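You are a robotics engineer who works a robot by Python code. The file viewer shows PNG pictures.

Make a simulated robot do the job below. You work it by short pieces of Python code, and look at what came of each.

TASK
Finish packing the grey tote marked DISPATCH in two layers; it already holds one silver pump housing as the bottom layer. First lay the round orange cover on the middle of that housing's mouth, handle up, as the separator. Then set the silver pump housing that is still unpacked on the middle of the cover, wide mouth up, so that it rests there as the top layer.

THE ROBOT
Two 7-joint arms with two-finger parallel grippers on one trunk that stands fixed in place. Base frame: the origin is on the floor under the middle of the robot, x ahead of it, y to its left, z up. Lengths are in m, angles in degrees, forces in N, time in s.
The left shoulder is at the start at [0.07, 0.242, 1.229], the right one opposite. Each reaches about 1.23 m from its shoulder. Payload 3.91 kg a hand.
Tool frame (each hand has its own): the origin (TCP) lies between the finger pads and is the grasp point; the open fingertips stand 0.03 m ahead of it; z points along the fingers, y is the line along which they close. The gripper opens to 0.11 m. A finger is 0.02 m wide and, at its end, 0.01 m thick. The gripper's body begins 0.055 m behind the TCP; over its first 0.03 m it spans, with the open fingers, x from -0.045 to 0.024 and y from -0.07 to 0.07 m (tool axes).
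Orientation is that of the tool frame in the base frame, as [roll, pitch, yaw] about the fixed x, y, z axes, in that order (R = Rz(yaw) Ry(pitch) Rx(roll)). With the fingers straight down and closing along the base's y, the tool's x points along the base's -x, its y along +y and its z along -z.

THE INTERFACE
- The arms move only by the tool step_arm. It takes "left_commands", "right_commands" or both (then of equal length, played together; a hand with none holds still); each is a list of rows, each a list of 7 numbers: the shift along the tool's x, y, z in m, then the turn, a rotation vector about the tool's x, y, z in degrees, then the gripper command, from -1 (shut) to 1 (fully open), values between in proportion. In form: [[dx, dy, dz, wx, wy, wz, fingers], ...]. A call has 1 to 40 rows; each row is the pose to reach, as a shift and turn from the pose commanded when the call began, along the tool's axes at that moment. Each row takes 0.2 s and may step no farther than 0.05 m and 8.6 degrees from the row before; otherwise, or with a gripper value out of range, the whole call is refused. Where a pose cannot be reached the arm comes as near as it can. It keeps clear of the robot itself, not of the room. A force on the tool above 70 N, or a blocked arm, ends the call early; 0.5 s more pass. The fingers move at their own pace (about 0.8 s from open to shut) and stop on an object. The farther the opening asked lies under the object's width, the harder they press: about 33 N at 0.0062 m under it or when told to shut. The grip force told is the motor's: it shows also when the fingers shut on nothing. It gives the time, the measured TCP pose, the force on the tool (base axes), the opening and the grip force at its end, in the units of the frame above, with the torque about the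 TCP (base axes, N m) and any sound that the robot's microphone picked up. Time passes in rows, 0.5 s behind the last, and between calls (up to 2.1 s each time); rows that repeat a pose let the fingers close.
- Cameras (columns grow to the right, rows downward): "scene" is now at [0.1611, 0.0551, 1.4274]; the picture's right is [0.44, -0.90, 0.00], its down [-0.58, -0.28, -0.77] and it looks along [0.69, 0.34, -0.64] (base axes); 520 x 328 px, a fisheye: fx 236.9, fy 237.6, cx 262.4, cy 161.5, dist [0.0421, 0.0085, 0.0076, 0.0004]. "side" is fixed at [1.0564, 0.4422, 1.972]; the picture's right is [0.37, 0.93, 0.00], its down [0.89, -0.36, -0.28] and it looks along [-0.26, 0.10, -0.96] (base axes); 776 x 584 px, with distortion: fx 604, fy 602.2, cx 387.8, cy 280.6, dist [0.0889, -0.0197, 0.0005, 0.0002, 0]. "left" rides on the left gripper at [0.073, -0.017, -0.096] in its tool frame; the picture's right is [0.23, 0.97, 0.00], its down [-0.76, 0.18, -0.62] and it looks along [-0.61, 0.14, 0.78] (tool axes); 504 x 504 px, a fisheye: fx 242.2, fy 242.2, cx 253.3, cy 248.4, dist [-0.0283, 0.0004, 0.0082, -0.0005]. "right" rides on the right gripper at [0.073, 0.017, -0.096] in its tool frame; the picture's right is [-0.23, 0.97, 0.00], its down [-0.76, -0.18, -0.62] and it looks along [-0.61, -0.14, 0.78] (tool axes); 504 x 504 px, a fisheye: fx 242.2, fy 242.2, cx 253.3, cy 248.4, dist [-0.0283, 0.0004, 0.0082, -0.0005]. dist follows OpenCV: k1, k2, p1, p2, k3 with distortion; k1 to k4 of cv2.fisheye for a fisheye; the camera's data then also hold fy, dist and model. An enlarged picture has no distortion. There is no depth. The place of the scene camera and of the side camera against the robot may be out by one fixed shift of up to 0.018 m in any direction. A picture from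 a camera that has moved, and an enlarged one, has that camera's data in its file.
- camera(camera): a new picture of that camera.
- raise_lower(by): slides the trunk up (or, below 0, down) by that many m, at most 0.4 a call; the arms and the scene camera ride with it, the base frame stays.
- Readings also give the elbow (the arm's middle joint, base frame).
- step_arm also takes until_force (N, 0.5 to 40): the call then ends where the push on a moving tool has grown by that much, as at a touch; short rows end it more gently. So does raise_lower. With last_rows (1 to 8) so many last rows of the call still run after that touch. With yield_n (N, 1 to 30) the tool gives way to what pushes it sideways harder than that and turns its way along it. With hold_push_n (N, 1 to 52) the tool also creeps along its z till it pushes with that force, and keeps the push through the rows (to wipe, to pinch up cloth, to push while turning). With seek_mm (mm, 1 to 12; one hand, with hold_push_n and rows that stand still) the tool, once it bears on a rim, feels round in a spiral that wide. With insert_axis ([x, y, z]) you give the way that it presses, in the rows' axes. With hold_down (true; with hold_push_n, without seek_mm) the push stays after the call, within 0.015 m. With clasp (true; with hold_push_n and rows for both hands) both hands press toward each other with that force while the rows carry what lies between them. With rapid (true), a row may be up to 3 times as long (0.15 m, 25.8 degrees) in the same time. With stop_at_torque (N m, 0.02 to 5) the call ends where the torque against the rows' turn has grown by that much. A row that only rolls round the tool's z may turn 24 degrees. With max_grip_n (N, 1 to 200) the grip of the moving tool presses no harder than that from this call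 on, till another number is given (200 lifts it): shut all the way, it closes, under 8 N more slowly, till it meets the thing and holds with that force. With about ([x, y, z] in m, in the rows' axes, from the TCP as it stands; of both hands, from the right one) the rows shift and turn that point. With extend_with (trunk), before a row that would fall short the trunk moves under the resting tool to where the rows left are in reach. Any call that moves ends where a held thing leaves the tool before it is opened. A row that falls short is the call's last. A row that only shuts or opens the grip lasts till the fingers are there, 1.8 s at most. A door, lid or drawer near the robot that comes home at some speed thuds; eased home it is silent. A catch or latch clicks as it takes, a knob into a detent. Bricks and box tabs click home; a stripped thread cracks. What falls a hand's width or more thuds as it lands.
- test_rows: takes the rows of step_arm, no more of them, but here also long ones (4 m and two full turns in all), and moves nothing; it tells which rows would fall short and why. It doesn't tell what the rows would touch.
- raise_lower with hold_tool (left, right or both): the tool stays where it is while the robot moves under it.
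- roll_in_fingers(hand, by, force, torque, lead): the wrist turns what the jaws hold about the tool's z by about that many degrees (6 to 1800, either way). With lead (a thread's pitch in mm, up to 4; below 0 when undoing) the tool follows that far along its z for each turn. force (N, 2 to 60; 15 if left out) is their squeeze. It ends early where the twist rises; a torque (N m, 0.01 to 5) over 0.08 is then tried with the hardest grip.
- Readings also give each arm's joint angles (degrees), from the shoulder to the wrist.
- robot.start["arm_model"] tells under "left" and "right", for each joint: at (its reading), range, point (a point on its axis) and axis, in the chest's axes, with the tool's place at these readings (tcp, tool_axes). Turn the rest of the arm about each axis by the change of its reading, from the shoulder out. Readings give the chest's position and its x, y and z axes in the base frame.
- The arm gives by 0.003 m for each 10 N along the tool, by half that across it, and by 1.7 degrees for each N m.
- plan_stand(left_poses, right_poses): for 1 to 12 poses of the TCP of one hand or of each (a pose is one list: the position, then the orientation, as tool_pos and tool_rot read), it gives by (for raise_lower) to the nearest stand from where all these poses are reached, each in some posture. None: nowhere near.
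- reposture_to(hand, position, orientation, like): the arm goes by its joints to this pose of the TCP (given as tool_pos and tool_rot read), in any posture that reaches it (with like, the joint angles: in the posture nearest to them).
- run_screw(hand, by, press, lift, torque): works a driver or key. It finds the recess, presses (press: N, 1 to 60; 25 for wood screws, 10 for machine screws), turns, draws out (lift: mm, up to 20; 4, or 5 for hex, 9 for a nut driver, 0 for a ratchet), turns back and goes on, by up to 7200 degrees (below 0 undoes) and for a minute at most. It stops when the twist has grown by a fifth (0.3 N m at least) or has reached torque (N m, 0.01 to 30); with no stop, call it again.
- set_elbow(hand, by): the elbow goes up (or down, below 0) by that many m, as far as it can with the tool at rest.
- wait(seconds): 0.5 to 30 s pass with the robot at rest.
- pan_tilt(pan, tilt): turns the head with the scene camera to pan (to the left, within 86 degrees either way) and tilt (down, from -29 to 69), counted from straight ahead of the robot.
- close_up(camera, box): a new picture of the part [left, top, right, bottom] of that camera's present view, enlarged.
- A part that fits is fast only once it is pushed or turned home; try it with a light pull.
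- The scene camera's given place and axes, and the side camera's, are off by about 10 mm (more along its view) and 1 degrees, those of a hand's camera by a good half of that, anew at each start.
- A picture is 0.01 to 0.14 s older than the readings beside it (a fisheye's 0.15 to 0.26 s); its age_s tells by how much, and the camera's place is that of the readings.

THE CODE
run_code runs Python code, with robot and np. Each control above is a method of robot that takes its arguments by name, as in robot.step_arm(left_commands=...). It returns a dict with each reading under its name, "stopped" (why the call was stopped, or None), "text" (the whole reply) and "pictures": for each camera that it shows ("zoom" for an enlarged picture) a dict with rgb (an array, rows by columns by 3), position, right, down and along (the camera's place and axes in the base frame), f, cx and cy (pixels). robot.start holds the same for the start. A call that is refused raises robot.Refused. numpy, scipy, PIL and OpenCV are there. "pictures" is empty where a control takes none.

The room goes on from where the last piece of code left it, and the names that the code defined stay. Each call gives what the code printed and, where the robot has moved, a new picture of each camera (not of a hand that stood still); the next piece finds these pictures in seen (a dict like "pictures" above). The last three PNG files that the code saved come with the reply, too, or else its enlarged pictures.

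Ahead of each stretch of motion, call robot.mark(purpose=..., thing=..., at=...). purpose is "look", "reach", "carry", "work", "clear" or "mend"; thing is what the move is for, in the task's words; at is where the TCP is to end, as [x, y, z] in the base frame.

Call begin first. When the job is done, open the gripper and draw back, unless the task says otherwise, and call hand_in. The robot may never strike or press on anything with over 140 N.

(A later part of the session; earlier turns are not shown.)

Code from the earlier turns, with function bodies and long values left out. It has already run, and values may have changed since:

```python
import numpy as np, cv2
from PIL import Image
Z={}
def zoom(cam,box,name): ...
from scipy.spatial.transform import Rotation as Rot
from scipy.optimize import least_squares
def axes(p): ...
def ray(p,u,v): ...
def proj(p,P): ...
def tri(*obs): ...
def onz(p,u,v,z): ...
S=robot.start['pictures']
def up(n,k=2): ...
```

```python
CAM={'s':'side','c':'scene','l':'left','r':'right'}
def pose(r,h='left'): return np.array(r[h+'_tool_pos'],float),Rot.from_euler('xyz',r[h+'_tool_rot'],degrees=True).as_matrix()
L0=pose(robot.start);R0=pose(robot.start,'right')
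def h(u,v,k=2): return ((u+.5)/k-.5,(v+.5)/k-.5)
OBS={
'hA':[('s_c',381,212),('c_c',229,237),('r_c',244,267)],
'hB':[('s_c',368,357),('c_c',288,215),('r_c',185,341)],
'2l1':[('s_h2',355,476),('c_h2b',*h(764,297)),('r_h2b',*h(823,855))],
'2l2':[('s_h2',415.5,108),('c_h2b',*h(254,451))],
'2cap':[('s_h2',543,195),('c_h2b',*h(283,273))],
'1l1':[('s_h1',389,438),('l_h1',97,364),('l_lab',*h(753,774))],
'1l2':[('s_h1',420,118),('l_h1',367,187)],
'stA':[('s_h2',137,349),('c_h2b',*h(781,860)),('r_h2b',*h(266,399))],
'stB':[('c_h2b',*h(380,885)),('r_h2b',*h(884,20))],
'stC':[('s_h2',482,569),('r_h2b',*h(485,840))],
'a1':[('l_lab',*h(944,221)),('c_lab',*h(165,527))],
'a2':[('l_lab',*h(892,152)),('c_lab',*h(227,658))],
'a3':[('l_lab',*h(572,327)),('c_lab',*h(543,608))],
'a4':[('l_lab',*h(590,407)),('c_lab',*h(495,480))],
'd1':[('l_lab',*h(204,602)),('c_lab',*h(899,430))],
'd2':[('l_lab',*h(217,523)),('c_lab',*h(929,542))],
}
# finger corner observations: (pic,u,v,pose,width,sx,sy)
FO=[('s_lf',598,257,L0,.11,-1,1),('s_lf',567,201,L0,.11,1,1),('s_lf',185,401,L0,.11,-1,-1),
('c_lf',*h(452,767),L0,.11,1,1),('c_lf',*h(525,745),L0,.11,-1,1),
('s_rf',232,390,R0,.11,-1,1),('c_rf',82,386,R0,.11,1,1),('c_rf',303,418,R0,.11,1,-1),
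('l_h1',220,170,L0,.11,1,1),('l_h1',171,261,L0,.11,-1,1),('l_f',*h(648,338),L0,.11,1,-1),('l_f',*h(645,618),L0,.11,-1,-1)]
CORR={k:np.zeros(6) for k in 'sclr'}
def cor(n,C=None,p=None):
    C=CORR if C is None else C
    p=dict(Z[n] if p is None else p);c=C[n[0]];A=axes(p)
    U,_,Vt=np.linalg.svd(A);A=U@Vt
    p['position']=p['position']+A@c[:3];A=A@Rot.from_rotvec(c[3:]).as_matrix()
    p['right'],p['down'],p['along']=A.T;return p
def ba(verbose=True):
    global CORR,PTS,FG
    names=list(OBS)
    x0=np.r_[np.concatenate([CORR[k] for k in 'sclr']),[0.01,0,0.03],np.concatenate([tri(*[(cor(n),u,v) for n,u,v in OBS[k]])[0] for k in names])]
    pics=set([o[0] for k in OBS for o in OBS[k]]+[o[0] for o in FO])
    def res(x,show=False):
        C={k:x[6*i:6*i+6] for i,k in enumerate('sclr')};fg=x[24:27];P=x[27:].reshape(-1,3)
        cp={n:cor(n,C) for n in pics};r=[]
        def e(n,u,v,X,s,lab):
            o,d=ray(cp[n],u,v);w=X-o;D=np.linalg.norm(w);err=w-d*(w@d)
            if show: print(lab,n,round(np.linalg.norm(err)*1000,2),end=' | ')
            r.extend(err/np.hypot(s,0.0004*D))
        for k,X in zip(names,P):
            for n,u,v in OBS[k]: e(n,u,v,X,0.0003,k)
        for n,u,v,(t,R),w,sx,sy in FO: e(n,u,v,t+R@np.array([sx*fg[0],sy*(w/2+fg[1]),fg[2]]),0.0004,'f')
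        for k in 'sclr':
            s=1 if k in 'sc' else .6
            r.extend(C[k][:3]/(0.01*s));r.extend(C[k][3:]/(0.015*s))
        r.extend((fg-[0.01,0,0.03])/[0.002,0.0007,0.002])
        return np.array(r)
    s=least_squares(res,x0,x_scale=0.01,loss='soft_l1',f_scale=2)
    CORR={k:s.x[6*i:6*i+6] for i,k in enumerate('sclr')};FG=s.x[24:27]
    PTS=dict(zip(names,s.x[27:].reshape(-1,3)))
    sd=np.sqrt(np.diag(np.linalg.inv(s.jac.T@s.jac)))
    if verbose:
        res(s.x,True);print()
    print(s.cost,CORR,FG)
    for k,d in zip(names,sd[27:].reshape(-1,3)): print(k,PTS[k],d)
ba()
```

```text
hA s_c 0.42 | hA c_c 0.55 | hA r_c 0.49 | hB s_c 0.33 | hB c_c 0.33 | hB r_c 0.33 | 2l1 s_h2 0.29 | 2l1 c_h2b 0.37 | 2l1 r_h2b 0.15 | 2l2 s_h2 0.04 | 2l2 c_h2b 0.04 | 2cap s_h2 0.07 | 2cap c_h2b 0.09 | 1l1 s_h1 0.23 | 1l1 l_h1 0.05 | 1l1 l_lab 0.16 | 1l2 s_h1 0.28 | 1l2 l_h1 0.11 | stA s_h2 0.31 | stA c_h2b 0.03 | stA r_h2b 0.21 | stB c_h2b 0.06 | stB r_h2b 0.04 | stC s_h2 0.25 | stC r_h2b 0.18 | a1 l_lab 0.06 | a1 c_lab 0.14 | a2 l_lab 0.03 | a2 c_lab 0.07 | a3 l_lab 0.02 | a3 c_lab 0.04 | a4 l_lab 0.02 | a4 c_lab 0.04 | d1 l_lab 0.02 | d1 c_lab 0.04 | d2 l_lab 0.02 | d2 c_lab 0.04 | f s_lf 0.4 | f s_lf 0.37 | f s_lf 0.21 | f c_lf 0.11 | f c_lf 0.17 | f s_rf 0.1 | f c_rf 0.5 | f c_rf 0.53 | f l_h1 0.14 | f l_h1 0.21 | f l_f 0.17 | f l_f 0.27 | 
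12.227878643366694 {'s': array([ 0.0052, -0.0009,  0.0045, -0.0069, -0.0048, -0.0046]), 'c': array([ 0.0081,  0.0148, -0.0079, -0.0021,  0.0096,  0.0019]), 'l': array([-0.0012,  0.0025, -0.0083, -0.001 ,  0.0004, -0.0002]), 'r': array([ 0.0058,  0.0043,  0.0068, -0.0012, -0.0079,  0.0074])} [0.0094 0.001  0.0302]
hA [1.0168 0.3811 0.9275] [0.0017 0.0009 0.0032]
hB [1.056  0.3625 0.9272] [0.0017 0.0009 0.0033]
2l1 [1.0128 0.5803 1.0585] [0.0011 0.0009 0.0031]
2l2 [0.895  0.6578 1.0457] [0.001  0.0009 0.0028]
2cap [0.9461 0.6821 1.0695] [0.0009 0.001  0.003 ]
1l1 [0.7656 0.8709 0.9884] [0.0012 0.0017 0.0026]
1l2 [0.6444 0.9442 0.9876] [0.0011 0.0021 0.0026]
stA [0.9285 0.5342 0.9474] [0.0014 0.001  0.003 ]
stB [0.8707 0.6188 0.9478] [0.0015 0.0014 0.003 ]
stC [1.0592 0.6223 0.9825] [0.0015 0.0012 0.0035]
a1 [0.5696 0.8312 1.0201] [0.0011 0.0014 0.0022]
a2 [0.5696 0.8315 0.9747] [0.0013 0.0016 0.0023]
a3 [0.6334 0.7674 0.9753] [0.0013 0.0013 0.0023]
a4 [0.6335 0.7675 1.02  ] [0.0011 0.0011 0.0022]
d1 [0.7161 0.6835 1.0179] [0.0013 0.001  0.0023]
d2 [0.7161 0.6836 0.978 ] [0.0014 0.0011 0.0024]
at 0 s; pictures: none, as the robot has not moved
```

```python
from scipy.ndimage import map_coordinates, gaussian_filter
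def unit(v): v=np.array(v,float);return v/np.linalg.norm(v)
n2=unit(np.cross(PTS['stC']-PTS['stA'],PTS['stB']-PTS['stA']));print(n2,np.degrees(np.arccos(n2[2])))
def basis(n):
    n=unit(n);a=unit(np.array([1,0,0])-n*n[0]);return a,np.cross(n,a)
def circ(c,n,r,th=None):
    th=np.linspace(0,2*np.pi,180,endpoint=False) if th is None else th
    a,b=basis(n);return np.array(c)+r*(np.outer(np.cos(th),a)+np.outer(np.sin(th),b))
def onplane(p,u,v,c,n):
    o,d=ray(p,u,v);return o+d*((np.array(c)-o)@n)/(d@n)
def fitcirc(obs,c,n,r,fixn=False,fixr=False,fixz=False):
    rs=[ray(cor(k),u,v) for k,pts in obs.items() for u,v in pts]
    O=np.array([a for a,b in rs]);D=np.array([b for a,b in rs]);n=unit(n)
    def res(x):
        N=unit([x[3],x[4],1]);t=((x[:3]-O)@N)/(D@N);X=O+D*t[:,None];w=X-x[:3];rr=np.linalg.norm(w,axis=1)
        w=w/rr[:,None];tg=np.cross(N,w);m=np.cross(tg,D);m/=np.linalg.norm(m,axis=1)[:,None]
        e=list((rr-x[5])*np.abs((m*w).sum(1))*1000)
        if fixn: e+=list((N-n)*1e5)
        if fixr: e+=[(x[5]-r)*1e6]
        if fixz: e+=[(x[2]-c[2])*1e6]
        return np.array(e)
    s=least_squares(res,np.r_[c,n[0]/n[2],n[1]/n[2],r],loss='soft_l1',f_scale=.3,x_scale=.01)
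    x=s.x;N=unit([x[3],x[4],1]);print('c',x[:3],'n',N,'tilt %.2f r %.4f med %.2f'%(np.degrees(np.arccos(N[2])),x[5],np.median(np.abs(s.fun))))
    return x[:3],N,x[5]
def draw(n,curves,k=2,out=None):
    p=cor(n);im=cv2.resize(Z[n]['rgb'],None,fx=k,fy=k,interpolation=cv2.INTER_CUBIC)
    cols=[(255,0,0),(0,255,0),(0,200,255),(255,255,0),(255,0,255),(255,255,255)]
    for i,c in enumerate(curves):
        for u,v in proj(p,c):
            if abs(u)<1e4 and abs(v)<1e4: cv2.circle(im,(int(round((u+.5)*k-.5)),int(round((v+.5)*k-.5))),1,cols[i%6],-1)
    Image.fromarray(im).save((out or n+'_o')+'.png')
H2=fitcirc({'s_h2':[(360,118),(181,295),(541,285),(362,460),(230,412),(470,148),(270,141),(440,442)],
 'c_h2b':[h(540,240),h(275,395),h(796,385),h(530,546),h(680,262),h(400,270),h(680,515),h(420,531)]},[.945,.61,1.05],n2,.065)
H1=fitcirc({'s_h1':[(380,125),(214,275),(547,272),(380,423),(290,400),(470,399),(475,153),(295,147)],
 'l_h1':[(235,143),(65,275),(175,378),(358,235),(110,190),(320,167),(120,361)]},[.70,.9,.99],[0,0,1],.065)
CV=fitcirc({'s_c':[(378,101),(200,287),(555,285),(377,471),(252,156),(503,417),(504,155),(252,418)],
 'c_c':[(153,258),(358,262),(255,209),(255,310)],'r_c':[(245,187),(310,238),(150,215),(260,327)]},[1.036,.372,.91],[0,0,1],.058)
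draw('s_h2',[circ(*H2)]);draw('c_h2b',[circ(*H2)]);draw('s_h1',[circ(*H1)])
```

```text
[-0.1774 -0.1256  0.9761] 12.553380920142555
c [0.9492 0.6099 1.0514] n [-0.186  -0.1154  0.9758] tilt 12.64 r 0.0655 med 0.25
c [0.7003 0.8985 0.9884] n [-0.0256 -0.1216  0.9922] tilt 7.14 r 0.0638 med 0.19
c [1.036  0.3716 0.9082] n [-0.0079 -0.0094  0.9999] tilt 0.70 r 0.0555 med 0.27
at 0 s; pictures: s_h2_o.png, c_h2b_o.png, s_h1_o.png
```

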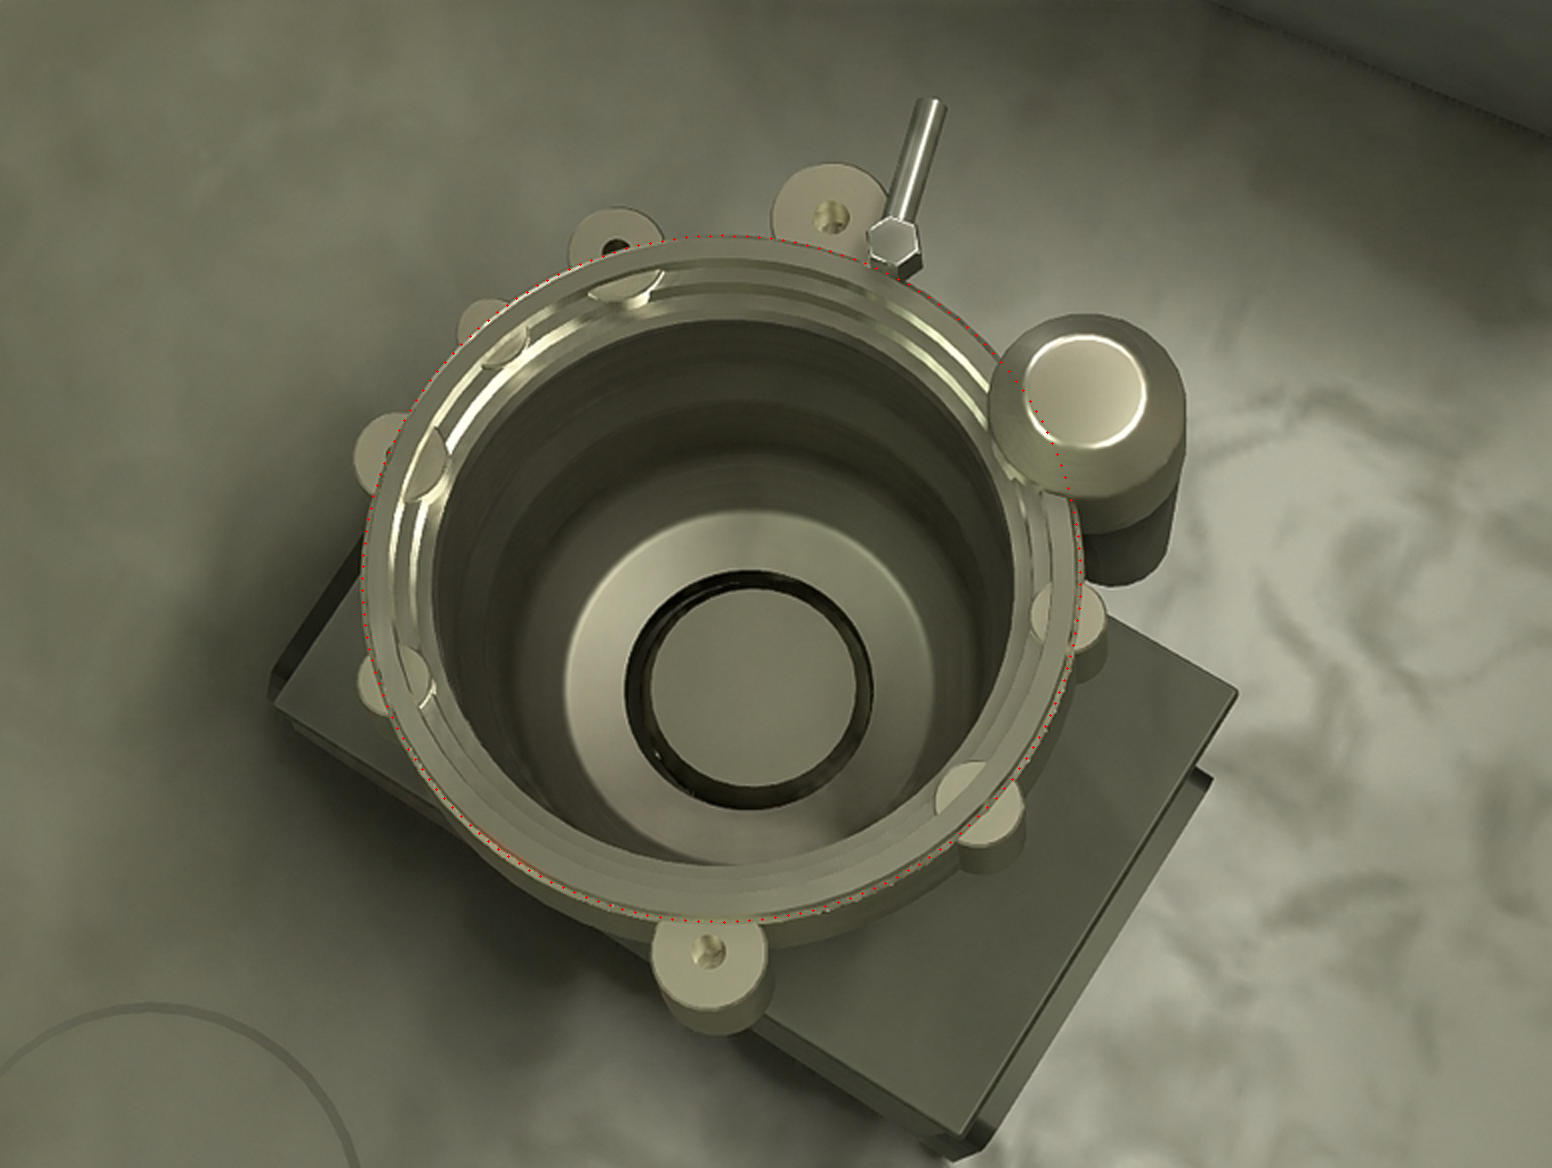

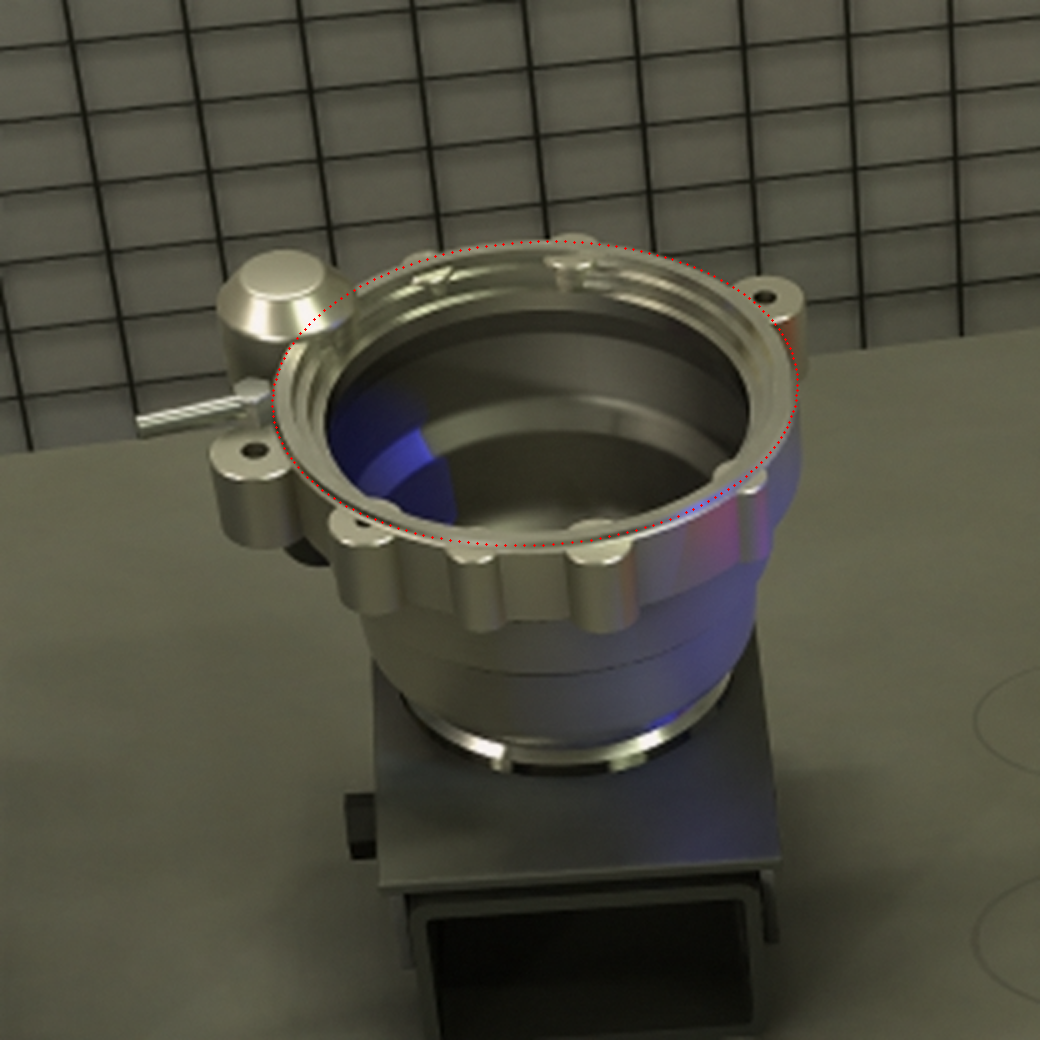

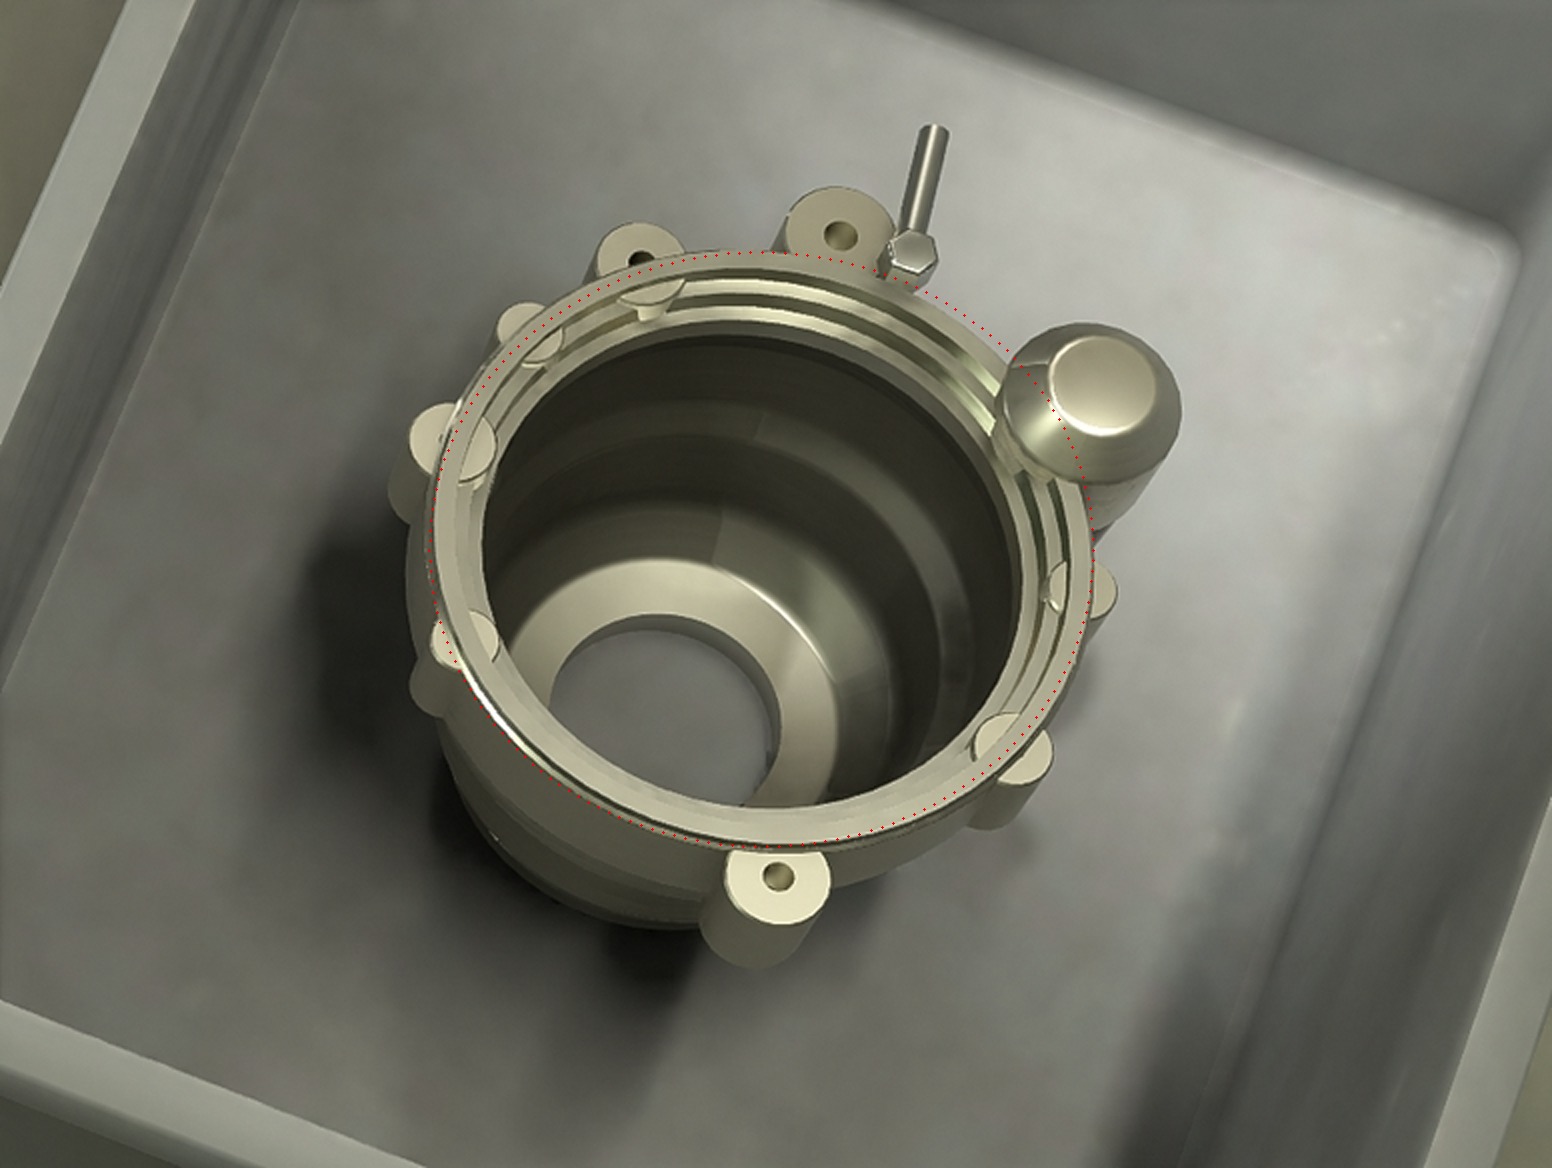

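```python
H1o={'s_h1':[h(760,250),h(425,560),h(1094,540),h(770,850),h(560,300),h(960,312),h(1000,773),h(560,773)],
 'l_h1':[(235,143),(65,275),(175,378),(360,235),(320,167),(120,361)]}
fitcirc(H1o,[.70,.9,.99],[0,0,1],.065)
H1=fitcirc(H1o,[.70,.9,.99],[0,0,1],.065,fixn=True)
def axfit(obs,c,n,z0,r0):
    rs=[ray(cor(k),u,v) for k,pts in obs.items() for u,v in pts]
    O=np.array([a for a,b in rs]);D=np.array([b for a,b in rs])
    def res(x):
        C=c+n*x[0];t=((C-O)@n)/(D@n);return (np.linalg.norm(O+D*t[:,None]-C,axis=1)-x[1])*1000
    s=least_squares(res,[z0,r0]);print('z,r',s.x,s.fun.round(1));return s.x
c2,n2,_=H2
print('bore');axfit({'s_h2':[h(725,320),h(434,590),h(1015,590),h(725,866)],'c_h2b':[h(540,310),h(328,425),h(750,415)]},c2,n2,-.01,.053)
print('hole');axfit({'s_h2':[h(750,570),h(625,690),h(874,690),h(750,810)]},c2,n2,-.08,.025)
print('floor');axfit({'s_h2':[h(750,510),h(565,690),h(936,690)]},c2,n2,-.08,.025)
print('boss');axfit({'s_h2':[h(753,588),h(650,688),h(856,688),h(753,787)]},c2,n2,-.08,.025)
print('hole1');axfit({'s_h1':[h(660,614),h(550,700),h(781,730),h(750,655)]},H1[0],H1[1],-.08,.025)
print('hole1 bottom');axfit({'s_h1':[h(655,630),h(768,740),h(735,665),h(570,665)]},H1[0],H1[1],-.08,.025)
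print('stand plane',[(PTS[k]-c2)@n2 for k in ['stA','stB','stC']])
print('foot');axfit({'c_h2b':[h(560,774),h(440,745),h(690,735)],'r_h2b':[h(414,580),h(500,430)]},c2,n2,-.088,.048)
print('band bottom');axfit({'c_h2b':[h(535,620),h(430,610),h(690,588)],'r_h2b':[h(612,670),h(750,440),h(660,780)]},c2,n2,-.03,.065)
print('step2');axfit({'c_h2b':[h(535,674),h(430,655),h(690,640)],'r_h2b':[h(546,630),h(650,440)]},c2,n2,-.05,.06)
print('inner step top');axfit({'c_h2b':[h(560,396),h(440,415),h(680,420)],'s_h2':[h(735,400)]},c2,n2,-.04,.05)
a2,b2=basis(n2)
for nm,uv in dict(lug1=h(708,951),small=h(392,680),lug3=h(402,460),lug4=h(492,333),lug5=h(617,252),lug2=h(831,216),cap=h(1088,420),lug6=h(1068,617),lug7=h(980,803)).items():
    w=onplane(cor('s_h2'),*uv,c2-n2*.003,n2)-c2;print(nm,np.degrees(np.arctan2(w@b2,w@a2)).round(1),np.hypot(w@a2,w@b2).round(4))
print('cap h',(PTS['2cap']-c2)@n2, 'lug',(PTS['2l1']-c2)@n2,(PTS['2l2']-c2)@n2)
print('handle len',np.linalg.norm(onz(cor('s_c'),381,209,.927)-onz(cor('s_c'),368,360,.927)))
print('table',tri((cor('s',p=S['side']),247,468),(cor('c_c'),511,384)))
for uv in [(451,204),(611,264),(528,20),(684,70)]: print(onz(cor('s',p=S['side']),*uv,1.088))
up('c_c',3)
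```

```text
c [0.7004 0.8987 0.9885] n [-0.0088 -0.0578  0.9983] tilt 3.35 r 0.0648 med 0.47
c [0.7006 0.8989 0.9888] n [-0. -0.  1.] tilt 0.00 r 0.0652 med 0.19
bore
z,r [-0.012   0.0532] [-0.3  0.3  0.5 -0.8 -0.2  0.8 -0.2]
hole
z,r [-0.0804  0.0245] [ 0.2 -1.   0.9 -0.2]
floor
z,r [-0.0799  0.0367] [ 0.4 -1.2  0.8]
boss
z,r [-0.0794  0.0203] [ 0.4 -1.8  1.6 -0.3]
hole1
z,r [-0.08    0.0244] [ 0.  -0.1  0.2 -0.1]
hole1 bottom
z,r [-0.0858  0.0234] [ 0.2 -0.  -0.1  0. ]
stand plane [np.float64(-0.08885082937561034), np.float64(-0.08748452315047403), np.float64(-0.08909076509408938)]
foot
z,r [-0.083   0.0473] [ 0.4  0.5 -1.1  0.2 -0.1]
band bottom
z,r [-0.0216  0.0656] [-0.   0.6  0.1 -0.2 -0.5  0.1]
step2
z,r [-0.0452  0.0558] [-0.2 -0.1 -0.1 -0.2  0.5]
inner step top
z,r [-0.0308  0.0442] [-1.7  1.5  1.1 -0.8]
lug1 -24.5 0.0701
small -94.7 0.0631
lug3 -134.1 0.0632
lug4 -161.4 0.0639
lug5 173.5 0.0664
lug2 140.1 0.0732
cap 90.1 0.0736
lug6 59.2 0.0636
lug7 24.2 0.0635
cap h 0.009982620488678845 lug -0.0014120355439340294 -0.0009391108488875649
handle len 0.044494634380937634
table (array([0.9909, 0.2155, 0.8973]), array([0.0008, 0.0008]))
[0.7445 0.6747 1.088 ]
[0.9241 0.8587 1.088 ]
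[0.4856 0.9252 1.088 ]
[0.6701 1.1159 1.088 ]
at 0 s; pictures: c_c.png
```

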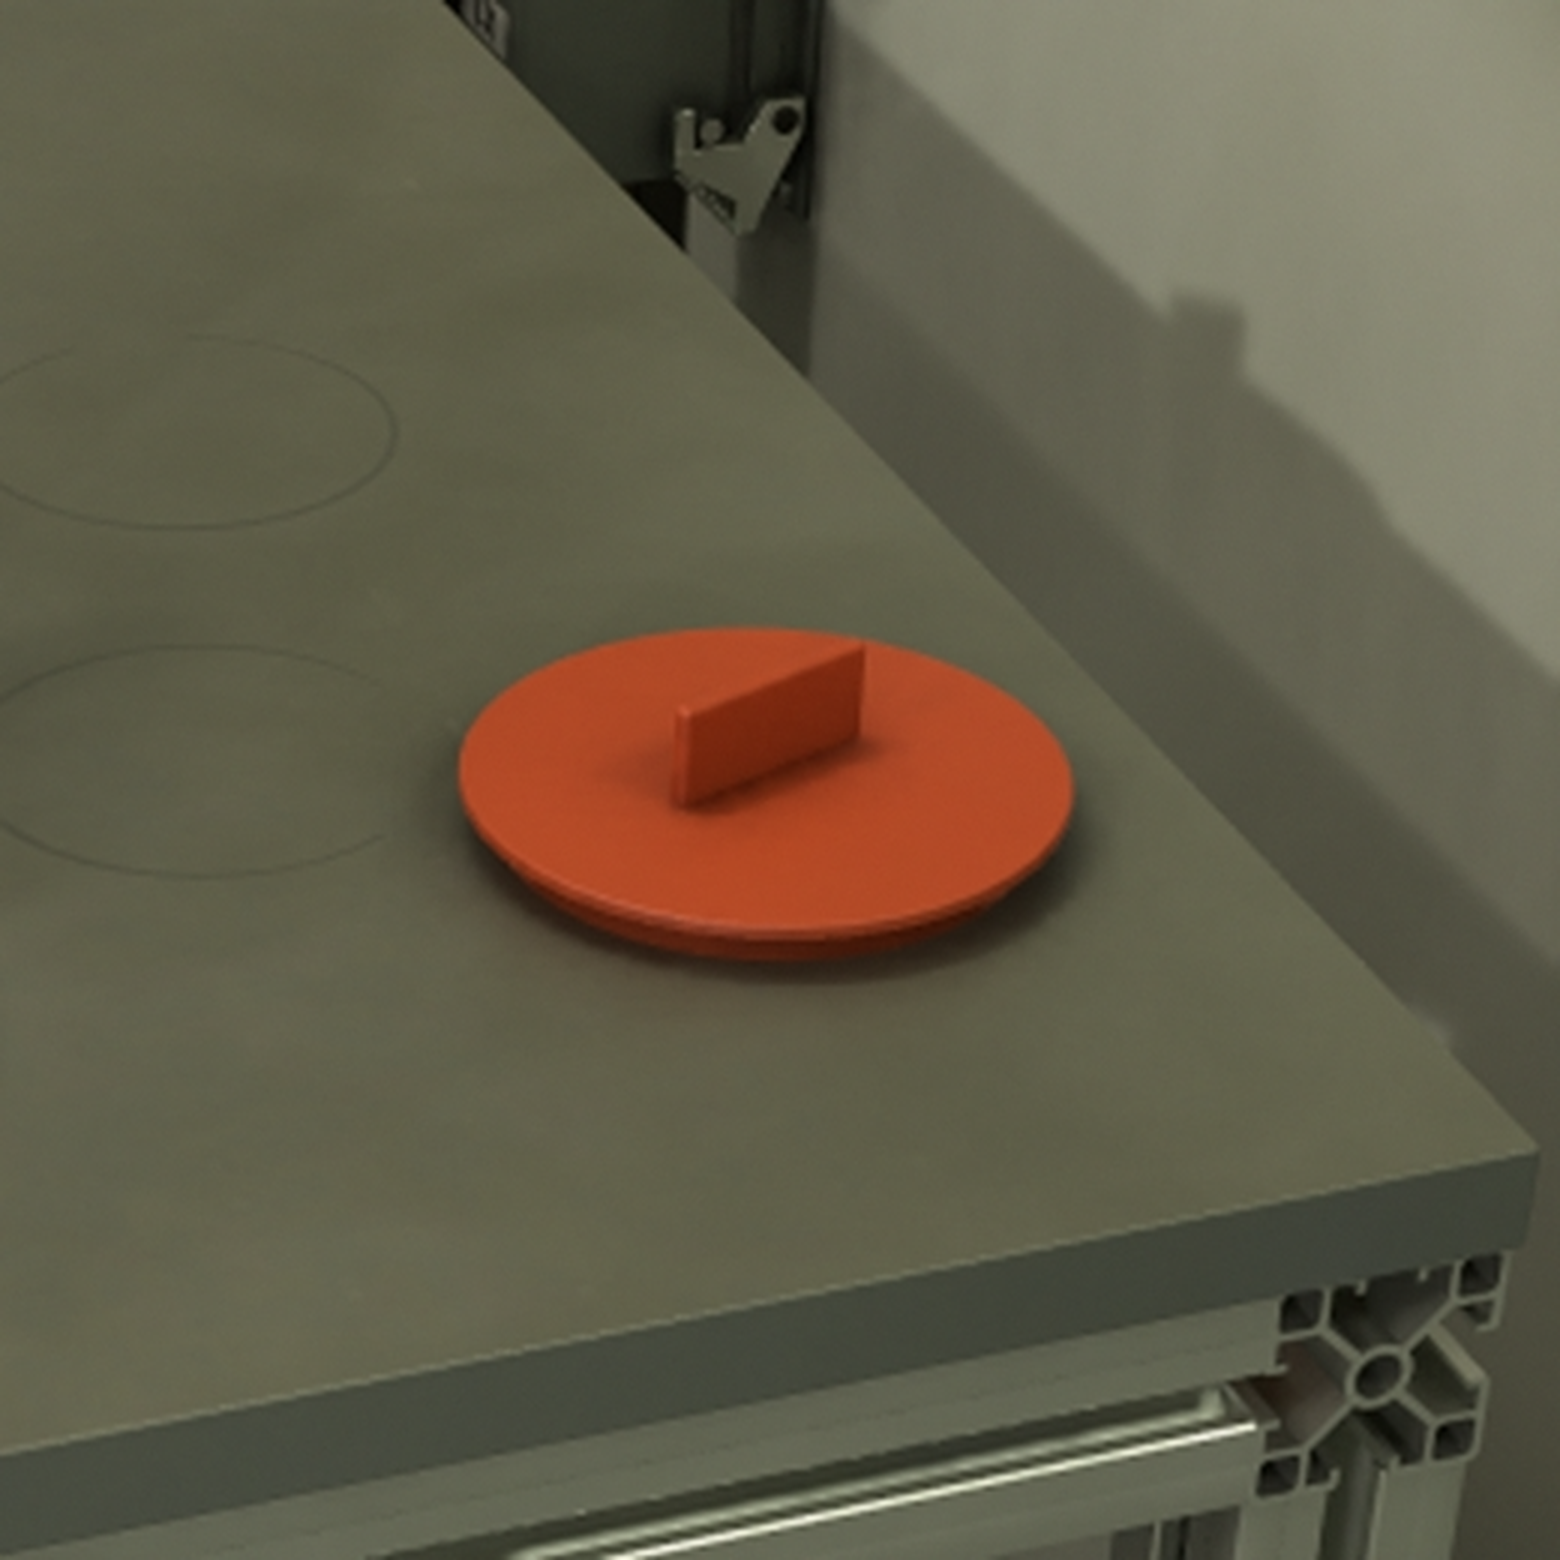

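```python
from scipy.interpolate import BPoly
from scipy.spatial.transform import Slerp
def Rdown(psi): return Rot.from_euler('z',psi,degrees=True).as_matrix()@np.diag([-1.,1,-1])
def eul(R): return Rot.from_matrix(R).as_euler('xyz',degrees=True)
CMD=[L0[0].copy(),L0[1].copy(),1.0]
def gw(w): return w/0.055-1
def plan(ctrl,R1=None,g1=None,vmax=0.045,n=None,rspan=(0,1),gspan=(0,1),hold=0):
    p0,Ra,g0=CMD;R1=Ra if R1 is None else R1;g1=g0 if g1 is None else g1
    P=np.vstack([p0]+[np.array(c,float) for c in ctrl]);u=np.linspace(0,1,400)
    B=BPoly(P[:,None,:],[0,1])(u);s=np.r_[0,np.cumsum(np.linalg.norm(np.diff(B,axis=0),axis=1))];L=s[-1]
    rv=Rot.from_matrix(Ra.T@R1).as_rotvec(degrees=True)
    sm=lambda x:(lambda y:y*y*(3-2*y))(np.clip(x,0,1))
    N=n or 2
    while True:
        t=np.arange(1,N+1)/N;f=sm(t)
        X=np.c_[[np.interp(f*L,s,B[:,i]) for i in range(3)]].T if L>1e-9 else np.tile(p0,(N,1))
        fr=sm((t-rspan[0])/(rspan[1]-rspan[0]));fg=np.clip((t-gspan[0])/(gspan[1]-gspan[0]),0,1)
        rows=np.c_[(X-p0)@Ra,np.outer(fr,rv),g0+(g1-g0)*fg]
        d=np.diff(np.vstack([np.zeros(7),rows]),axis=0)
        if np.linalg.norm(d[:,:3],axis=1).max()<=vmax and np.linalg.norm(d[:,3:6],axis=1).max()<=7.5: break
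        N+=1
    rows=np.vstack([rows]+[rows[-1:]]*hold)
    return rows.tolist(),[P[-1].copy(),R1.copy(),g1],X
LOG=[]
def go(ctrl,R1=None,g1=None,kw={},**k):
    global CMD,LAST
    rows,end,X=plan(ctrl,R1,g1,**k)
    r=robot.step_arm(left_commands=rows,**kw);LAST=r;LOG.append(r)
    CMD=end
    print(len(rows),'rows; stopped:',r['stopped'],'| aim',end[0],eul(end[1]).round(2));print(r['text'])
    return r
sd=cor('s',p=S['side']);sc=cor('c',p=S['scene']);rc=cor('r',p=S['right'])
print('cab',tri((sd,330,521),(sc,299,222),(rc,301,157)))
print(tri((sd,330,521),(sc,330,62)))
cv=CV[0];hd=PTS['hB']-PTS['hA'];psi=np.degrees(np.arctan2(hd[1],hd[0]));print(psi)
rows,end,X=plan([[0.85,0.49,1.243],[cv[0],cv[1],1.2],[cv[0],cv[1],1.01]],Rdown(psi),gw(0.04))
print(X)
print(robot.test_rows(left_commands=rows)['text'])
print(robot.plan_stand(left_poses=[[cv[0],cv[1],0.94,*eul(Rdown(psi))],[.70,.899,1.01,*eul(Rdown(psi))],[.70,.899,1.25,*eul(Rdown(psi))]])['text'])
```

```text
cab (array([1.1707, 0.2187, 0.0215]), array([0.0083, 0.0116, 0.0053]))
(array([1.1199, 0.2748, 1.1452]), array([0.0735, 0.0735]))
-25.42962456664505
[[0.5518 0.6954 1.243 ]
 [0.5602 0.6896 1.243 ]
 [0.5736 0.6804 1.2429]
 [0.5915 0.6681 1.2427]
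 [0.6134 0.6531 1.2423]
 [0.6388 0.6358 1.2415]
 [0.6672 0.6164 1.2402]
 [0.6982 0.5954 1.2383]
 [0.7311 0.5731 1.2356]
 [0.7655 0.5499 1.2316]
 [0.8009 0.5262 1.2263]
 [0.8366 0.5024 1.2191]
 [0.8719 0.4788 1.2096]
 [0.9062 0.4562 1.1974]
 [0.9385 0.4349 1.1818]
 [0.9676 0.4159 1.1624]
 [0.9922 0.3999 1.1392]
 [1.0109 0.3877 1.1131]
 [1.0235 0.3796 1.0863]
 [1.0308 0.3749 1.0612]
 [1.0343 0.3727 1.0399]
 [1.0356 0.3718 1.0237]
 [1.0359 0.3716 1.0135]
 [1.036  0.3716 1.01  ]]
left hand would fall short: row 18, 19, 20, 21, 22, 23, 24 (row 18: joint 1, 2 at its end (1 is at the shoulder); short by 0.031 m and 1.0 degrees; another posture of the arm reaches the last pose; with extend_with the robot looks for a place from which the rows are in reach)
by: 0.0
at 0 s; pictures: scene, side
```

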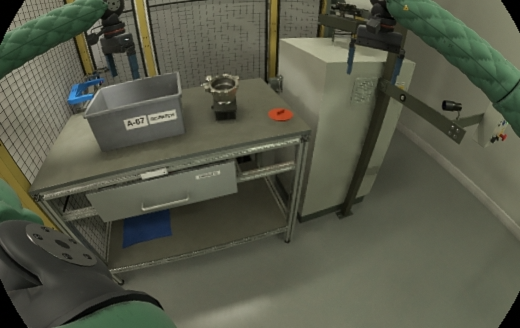

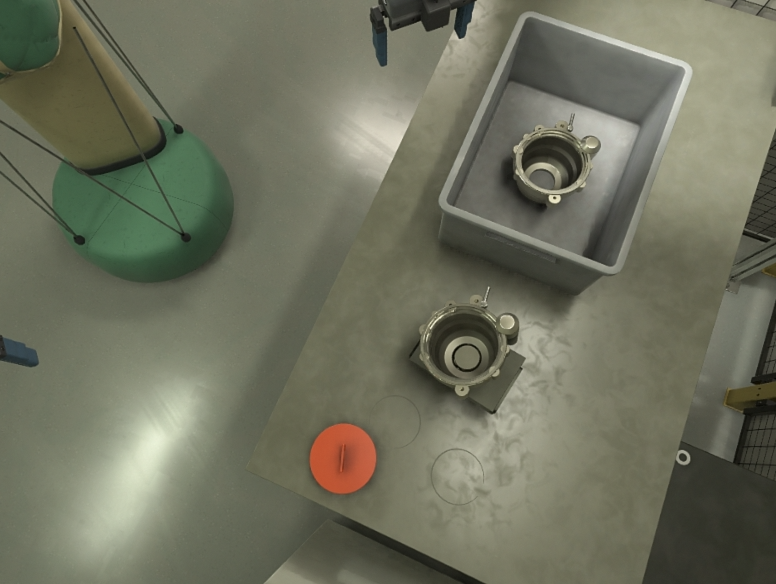

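```python
AM=robot.start['arm_model']['left'];CH=np.array(robot.start['chest position']);CA=np.array(robot.start['chest axes']).T
q0=np.array(AM['at']);RG=np.array(AM['range'])
def fk(q):
    R=np.eye(3);t=np.zeros(3);pts=[]
    for i in range(7):
        p=np.array(AM['point'][i]);pts.append(R@p+t)
        Ri=Rot.from_rotvec(unit(AM['axis'][i])*np.radians(q[i]-q0[i])).as_matrix()
        t=R@(p-Ri@p)+t;R=R@Ri
    return CH+CA@(R@np.array(AM['tcp'])+t),CA@R@np.array(AM['tool_axes']).T,CH+np.array(pts)@CA.T
print(fk(q0))
def ik(p,R,qs,w=0.002):
    def res(q):
        a,b,_=fk(q);return np.r_[(a-p)*100,Rot.from_matrix(R.T@b).as_rotvec()*30,(q-qs)*w]
    s=least_squares(res,np.clip(qs,RG[:,0]+3.1,RG[:,1]-3.1),bounds=(RG[:,0]+3,RG[:,1]-3));return s.x,np.linalg.norm(s.fun[:6])
rng=np.random.default_rng(0)
tp=np.array([cv[0],cv[1],1.03])
sols=[]
for i in range(40):
    q,e=ik(tp,Rdown(psi),rng.uniform(RG[:,0],RG[:,1]))
    if e<.05: sols.append(q)
sols.sort(key=lambda q:np.linalg.norm(q-q0))
for q in sols: print(q.round(0),fk(q)[2][3],np.linalg.norm(q-q0).round())
```

```text
(array([0.5387, 0.6914, 1.2531]), array([[-1.    , -0.0021,  0.0066],
       [-0.0022,  1.    ,  0.0024],
       [-0.0066,  0.0024, -1.    ]]), array([[0.0703, 0.1554, 1.2304],
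       [0.0702, 0.242 , 1.2304],
       [0.0532, 0.3991, 1.2673],
       [0.0495, 0.7676, 1.3614],
       [0.2101, 0.7669, 1.3946],
       [0.5374, 0.691 , 1.443 ],
       [0.5378, 0.6911, 1.388 ]]))
[  73.   26.  -47.   50.   55. -105.  -12.] [0.5544 0.4544 1.1109] 128.0
[  73.   25.  -45.   50.   53. -106.  -13.] [0.5549 0.4502 1.1057] 128.0
[  72.   25.  -43.   50.   51. -106.  -13.] [0.5554 0.4465 1.1014] 129.0
[ 85.  31. -80.  50.  82. -93.  -7.] [0.5504 0.4912 1.1962] 133.0
[  67.   18.  -24.   50.   31. -112.  -20.] [0.5615 0.3977 1.0624] 140.0
[  67.   18.  -24.   50.   31. -112.  -20.] [0.5615 0.3977 1.0624] 140.0
[ 93.  31. -98.  50.  96. -86.  -7.] [0.5508 0.4921 1.2478] 145.0
[ 88. -16.  87.  50. -87. -91. -59.] [0.5996 0.1264 1.2156] 273.0
[ 78. -14.  62.  50. 115. 101. 124.] [0.596  0.1468 1.1392] 278.0
[  94.  -16.  102.   50. -101.  -84.  -59.] [0.5996 0.1302 1.2633] 290.0
[ 99. -14. 115.  50.  68.  79. 123.] [0.5983 0.1421 1.3003] 290.0
[108.  -7. 142.  50.  42.  69. 130.] [0.5919 0.1956 1.3699] 304.0
[108.  -7. 142.  50.  41.  69. 130.] [0.5918 0.1964 1.3705] 304.0
[109.  -7. 144.  50.  39.  69. 131.] [0.5911 0.2023 1.375 ] 305.0
[109.  -7. 144.  50.  39.  69. 131.] [0.5911 0.2023 1.375 ] 305.0
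[ 109.   23. -144.   50.  -44.   70.  165.] [0.5604 0.4306 1.3646] 329.0
[ 109.   23. -144.   50.  -44.   70.  165.] [0.5603 0.4306 1.3646] 329.0
[ 104.   27. -128.   50.  -59.   75.  169.] [0.5557 0.4623 1.3284] 332.0
[ 109.   -7.  144.   50. -141.  -69.  -49.] [0.5911 0.2023 1.375 ] 336.0
[  75.   27.  -52.   50. -121.  103.  169.] [0.5534 0.4629 1.1228] 360.0
[  67.   18.  -24.   50. -149.  112.  160.] [0.5615 0.3976 1.0623] 378.0
[  67.   18.  -24.   50. -149.  112.  160.] [0.5615 0.3976 1.0623] 378.0
[  67.   18.  -24.   50. -149.  112.  160.] [0.5615 0.3976 1.0623] 379.0
[  67.   18.  -24.   50. -149.  112.  160.] [0.5615 0.3976 1.0623] 379.0
at 0 s; pictures: none, as the robot has not moved
```

```python
qt,e=ik(np.array([cv[0],cv[1],1.06]),Rdown(psi),np.array([96,31,-102,50,99,-86,-7.]));print(qt,e)
for s in np.linspace(0,1,21):
    a,b,pts=fk(q0+(qt-q0)*s);print(round(s,2),a,b[:,2],pts[3],np.linalg.norm((a-c2)[:2]).round(3))
q=qt
for p,ps in [([cv[0],cv[1],.94],psi),([.9,.55,1.2],psi),([.7,.9,1.2],psi),([.7,.9,1.01],psi),([.7,.9,1.01],30),([.98,.56,1.06],30)]:
    q,e=ik(np.array(p),Rdown(ps),q);print(p,q.round(),round(e,3),fk(q)[2][3])
```

```text
[  95.9685   31.0817 -101.8171   49.8513   99.5345  -86.6627   -7.4883] 1.245207420413189e-05
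0.0 [0.5387 0.6914 1.2531] [ 0.0066  0.0024 -1.    ] [0.0495 0.7676 1.3614] 0.419
0.05 [0.5514 0.7086 1.2227] [ 0.0152 -0.068  -0.9976] [0.0581 0.7752 1.3273] 0.41
0.1 [0.5671 0.7202 1.1905] [ 0.0211 -0.1337 -0.9909] [0.0708 0.7803 1.2944] 0.398
0.15 [0.5857 0.7262 1.1577] [ 0.0238 -0.1939 -0.9808] [0.0875 0.7828 1.2633] 0.382
0.2 [0.6071 0.7265 1.125 ] [ 0.0229 -0.2478 -0.9686] [0.1077 0.7828 1.2346] 0.361
0.25 [0.631  0.7213 1.0933] [ 0.0182 -0.2949 -0.9554] [0.1313 0.7802 1.2086] 0.337
0.3 [0.657  0.7109 1.0636] [ 0.01   -0.3346 -0.9424] [0.1577 0.7751 1.1858] 0.309
0.35 [0.6847 0.6958 1.0363] [-0.0015 -0.3664 -0.9305] [0.1865 0.7676 1.1665] 0.278
0.4 [0.7137 0.6766 1.0122] [-0.0156 -0.3899 -0.9208] [0.2173 0.7577 1.1511] 0.245
0.45 [0.7433 0.6538 0.9916] [-0.0315 -0.4048 -0.9139] [0.2496 0.7454 1.1397] 0.21
0.5 [0.7733 0.6284 0.9749] [-0.0483 -0.4108 -0.9105] [0.2827 0.731  1.1324] 0.177
0.55 [0.8031 0.6009 0.9623] [-0.0647 -0.4078 -0.9108] [0.3161 0.7144 1.1295] 0.146
0.6 [0.8325 0.5723 0.9541] [-0.0795 -0.3957 -0.915 ] [0.3494 0.6959 1.1307] 0.123
0.65 [0.8613 0.5432 0.9503] [-0.0916 -0.3746 -0.9227] [0.3819 0.6754 1.1362] 0.11
0.7 [0.8892 0.5143 0.951 ] [-0.0994 -0.3444 -0.9336] [0.4132 0.6532 1.1457] 0.113
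0.75 [0.9162 0.4863 0.9564] [-0.1018 -0.3056 -0.9468] [0.4427 0.6293 1.1591] 0.128
0.8 [0.9423 0.4597 0.9666] [-0.0977 -0.2585 -0.9611] [0.4701 0.6039 1.1761] 0.15
0.85 [0.9674 0.4347 0.9818] [-0.086  -0.2036 -0.9753] [0.4948 0.5772 1.1963] 0.176
0.9 [0.9914 0.4117 1.0022] [-0.066  -0.1416 -0.9878] [0.5166 0.5493 1.2195] 0.203
0.95 [1.0144 0.3907 1.0282] [-0.0374 -0.0734 -0.9967] [0.5352 0.5203 1.2451] 0.229
1.0 [1.036  0.3716 1.06  ] [-0.     -0.     -1.0001] [0.5502 0.4903 1.2729] 0.254
[np.float64(1.0359608221250218), np.float64(0.3716069423010705), 0.94] [  89.   30. -103.   48.   98.  -80.   -8.] 0.0 [0.5554 0.4833 1.2145]
[0.9, 0.55, 1.2] [ 107.   53. -100.   69.   98.  -97.  -10.] 0.0 [0.4135 0.6501 1.3274]
[0.7, 0.9, 1.2] [ 112.   75. -101.   63.   90. -102.  -38.] 0.0 [0.2314 0.7563 1.288 ]
[0.7, 0.9, 1.01] [  99.   78. -106.   66.   95.  -84.  -37.] 0.0 [0.2207 0.7626 1.2449]
[0.7, 0.9, 1.01] [ 100.   78. -107.   66.   95.  -84.   18.] 0.001 [0.2208 0.7625 1.2457]
[0.98, 0.56, 1.06] [  97.   44. -104.   53.   99.  -86.   38.] 0.0 [0.4811 0.5927 1.2751]
at 0 s; pictures: none, as the robot has not moved
```

```python
def ik2(p,R,qs,ez):
    def res(q):
        a,b,pts=fk(q);return np.r_[(a-p)*100,Rot.from_matrix(R.T@b).as_rotvec()*30,(pts[3][2]-ez)*10]
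    s=least_squares(res,qs,bounds=(RG[:,0]+3,RG[:,1]-3));return s.x,np.linalg.norm(s.fun[:6])
for f in [0.2,0.35,0.5,0.7,0.9]:
  for z in [1.243,1.28]:
    for ez in [1.2,1.27,1.33]:
        p=np.r_[L0[0][:2]+(cv[:2]-L0[0][:2])*f,z]
        q,e=ik2(p,Rdown(psi*f),np.array([90,60,-80,80,99,-96,-7.]),ez)
        T=[fk(q0+(q-q0)*s) for s in np.linspace(0,1,21)]
        A=np.array([t[0] for t in T]);tl=max(np.degrees(np.arccos(min(1,-t[1][2,2]))) for t in T)
        print(f,z,ez,q.round(),round(e,3),'minz %.3f tilt %.0f len %.3f/%.3f'%(A[:,2].min(),tl,np.linalg.norm(np.diff(A,axis=0),axis=1).sum(),np.linalg.norm(A[-1]-A[0])))
```

```text
0.2 1.243 1.2 [  89.   79.  -66.  100.   94. -112.   16.] 0.074 minz 1.206 tilt 5 len 0.181/0.123
0.2 1.243 1.27 [ 107.   80.  -87.  100.   97. -109.   16.] 0.0 minz 1.194 tilt 7 len 0.203/0.123
0.2 1.243 1.33 [ 143.   78. -129.  100.  102. -101.   15.] 0.0 minz 1.164 tilt 11 len 0.261/0.123
0.2 1.28 1.2 [ 107.   79.  -84.   99.   97. -112.   16.] 0.133 minz 1.210 tilt 7 len 0.204/0.126
0.2 1.28 1.27 [ 109.   79.  -85.   98.   97. -112.   16.] 0.014 minz 1.209 tilt 7 len 0.206/0.126
0.2 1.28 1.33 [ 138.   77. -120.   98.  102. -105.   15.] 0.0 minz 1.183 tilt 11 len 0.257/0.126
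0.35 1.243 1.2 [  90.   71.  -68.   95.   92. -112.   15.] 0.076 minz 1.187 tilt 7 len 0.279/0.211
0.35 1.243 1.27 [  99.   71.  -80.   95.   95. -109.   15.] 0.0 minz 1.179 tilt 9 len 0.290/0.211
0.35 1.243 1.33 [ 121.   71. -108.   95.  101. -101.   14.] 0.0 minz 1.157 tilt 12 len 0.323/0.211
0.35 1.28 1.2 [ 100.   70.  -77.   93.   95. -112.   15.] 0.135 minz 1.194 tilt 9 len 0.293/0.212
0.35 1.28 1.27 [ 101.   70.  -78.   93.   95. -112.   15.] 0.017 minz 1.194 tilt 9 len 0.294/0.212
0.35 1.28 1.33 [ 119.   70. -101.   93.  101. -105.   14.] 0.0 minz 1.175 tilt 12 len 0.323/0.212
0.5 1.243 1.2 [  90.   61.  -68.   87.   89. -112.   13.] 0.078 minz 1.167 tilt 9 len 0.383/0.299
0.5 1.243 1.27 [  96.   62.  -77.   87.   92. -109.   13.] 0.0 minz 1.161 tilt 11 len 0.390/0.299
0.5 1.243 1.33 [ 112.   63.  -99.   87.  100. -101.   12.] 0.0 minz 1.142 tilt 14 len 0.413/0.299
0.5 1.28 1.2 [  98.   61.  -75.   86.   92. -112.   13.] 0.137 minz 1.176 tilt 11 len 0.394/0.299
0.5 1.28 1.27 [  98.   61.  -75.   85.   92. -112.   13.] 0.019 minz 1.175 tilt 11 len 0.395/0.300
0.5 1.28 1.33 [ 111.   62.  -93.   85.   99. -106.   12.] 0.0 minz 1.160 tilt 14 len 0.414/0.300
0.7 1.243 1.2 [  91.   49.  -67.   74.   84. -112.    7.] 0.082 minz 1.139 tilt 12 len 0.531/0.416
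0.7 1.243 1.27 [  95.   50.  -74.   74.   88. -109.    7.] 0.0 minz 1.133 tilt 13 len 0.536/0.416
0.7 1.243 1.33 [ 106.   50.  -93.   74.   97. -101.    6.] 0.0 minz 1.115 tilt 17 len 0.553/0.416
0.7 1.28 1.2 [  96.   49.  -73.   73.   87. -112.    6.] 0.14 minz 1.148 tilt 14 len 0.542/0.416
0.7 1.28 1.27 [  96.   49.  -73.   72.   87. -112.    6.] 0.024 minz 1.148 tilt 14 len 0.543/0.416
0.7 1.28 1.33 [ 105.   49.  -88.   72.   95. -106.    6.] 0.0 minz 1.133 tilt 16 len 0.556/0.416
0.9 1.243 1.2 [  91.   35.  -64.   56.   75. -112.   -4.] 0.089 minz 1.108 tilt 15 len 0.696/0.533
0.9 1.243 1.27 [  93.   35.  -70.   56.   80. -110.   -3.] 0.0 minz 1.102 tilt 16 len 0.699/0.533
0.9 1.243 1.33 [ 103.   37.  -90.   56.   94. -102.   -3.] 0.0 minz 1.075 tilt 21 len 0.717/0.533
0.9 1.28 1.2 [  95.   34.  -69.   54.   79. -112.   -4.] 0.145 minz 1.115 tilt 16 len 0.708/0.533
0.9 1.28 1.27 [  96.   34.  -69.   54.   79. -112.   -4.] 0.031 minz 1.115 tilt 17 len 0.709/0.533
0.9 1.28 1.33 [ 102.   35.  -84.   54.   90. -106.   -4.] 0.0 minz 1.096 tilt 20 len 0.722/0.533
at 0 s; pictures: none, as the robot has not moved
```

```python
f=.35;p=np.r_[L0[0][:2]+(cv[:2]-L0[0][:2])*f,1.235]
q,e=ik2(p,Rdown(psi*f),np.array([90,60,-80,80,99,-96,-7.]),1.27)
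robot.mark(purpose='reach',thing='round orange cover',at=[float(cv[0]),float(cv[1]),0.942])
try:
    r=robot.reposture_to(hand='left',position=p.tolist(),orientation=eul(Rdown(psi*f)).tolist(),like=q.tolist())
    print(r['text']);CMD=[p,Rdown(psi*f),1.0];LAST=r
    rows,end,X=plan([[0.92,0.45,1.22],[cv[0],cv[1],1.17],[cv[0],cv[1],1.0]],Rdown(psi),gw(0.04))
    print(robot.test_rows(left_commands=rows)['text'])
except robot.Refused as ex: print('refused',ex)
```

```text
clock: 6.4
left_tool_pos: [0.7206, 0.5834, 1.2349]
left_tool_rot: [-179.6, 0.1, 171.0]
left_wrist_force: [0.8, -0.2, 0.0]
left_ft_torque: [-0.01, 0.0, -0.03]
left_width: 0.1101
left_finger_force: 0.0
left_joint angles: [99.9, 72.5, -80.0, 96.7, 95.3, -108.4, 16.3]
left_elbow: [0.2642, 0.7475, 1.2661]
right_tool_pos: [0.7941, 0.031, 1.2575]
right_tool_rot: [-179.9, -0.1, 180.0]
right_wrist_force: [0.3, 1.0, 0.4]
right_ft_torque: [-0.02, 0.06, 0.01]
right_width: 0.11
right_finger_force: 0.0
right_joint angles: [93.9, 20.6, -70.7, 89.4, -86.7, 110.5, -110.1]
right_elbow: [0.5878, -0.3986, 1.2769]
trunk travel left (down, up): [-0.674, 0.266]
chest position: [0.0124, 0.005, 1.2284]
chest axes: [[1.0, 0.0, -0.0097], [0.0, 1.0, -0.0038], [0.0097, 0.0038, 0.9999]]
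head pan, tilt: [26.2, 39.3]
every row is in reach
at 6 s; pictures: scene, left, side
```

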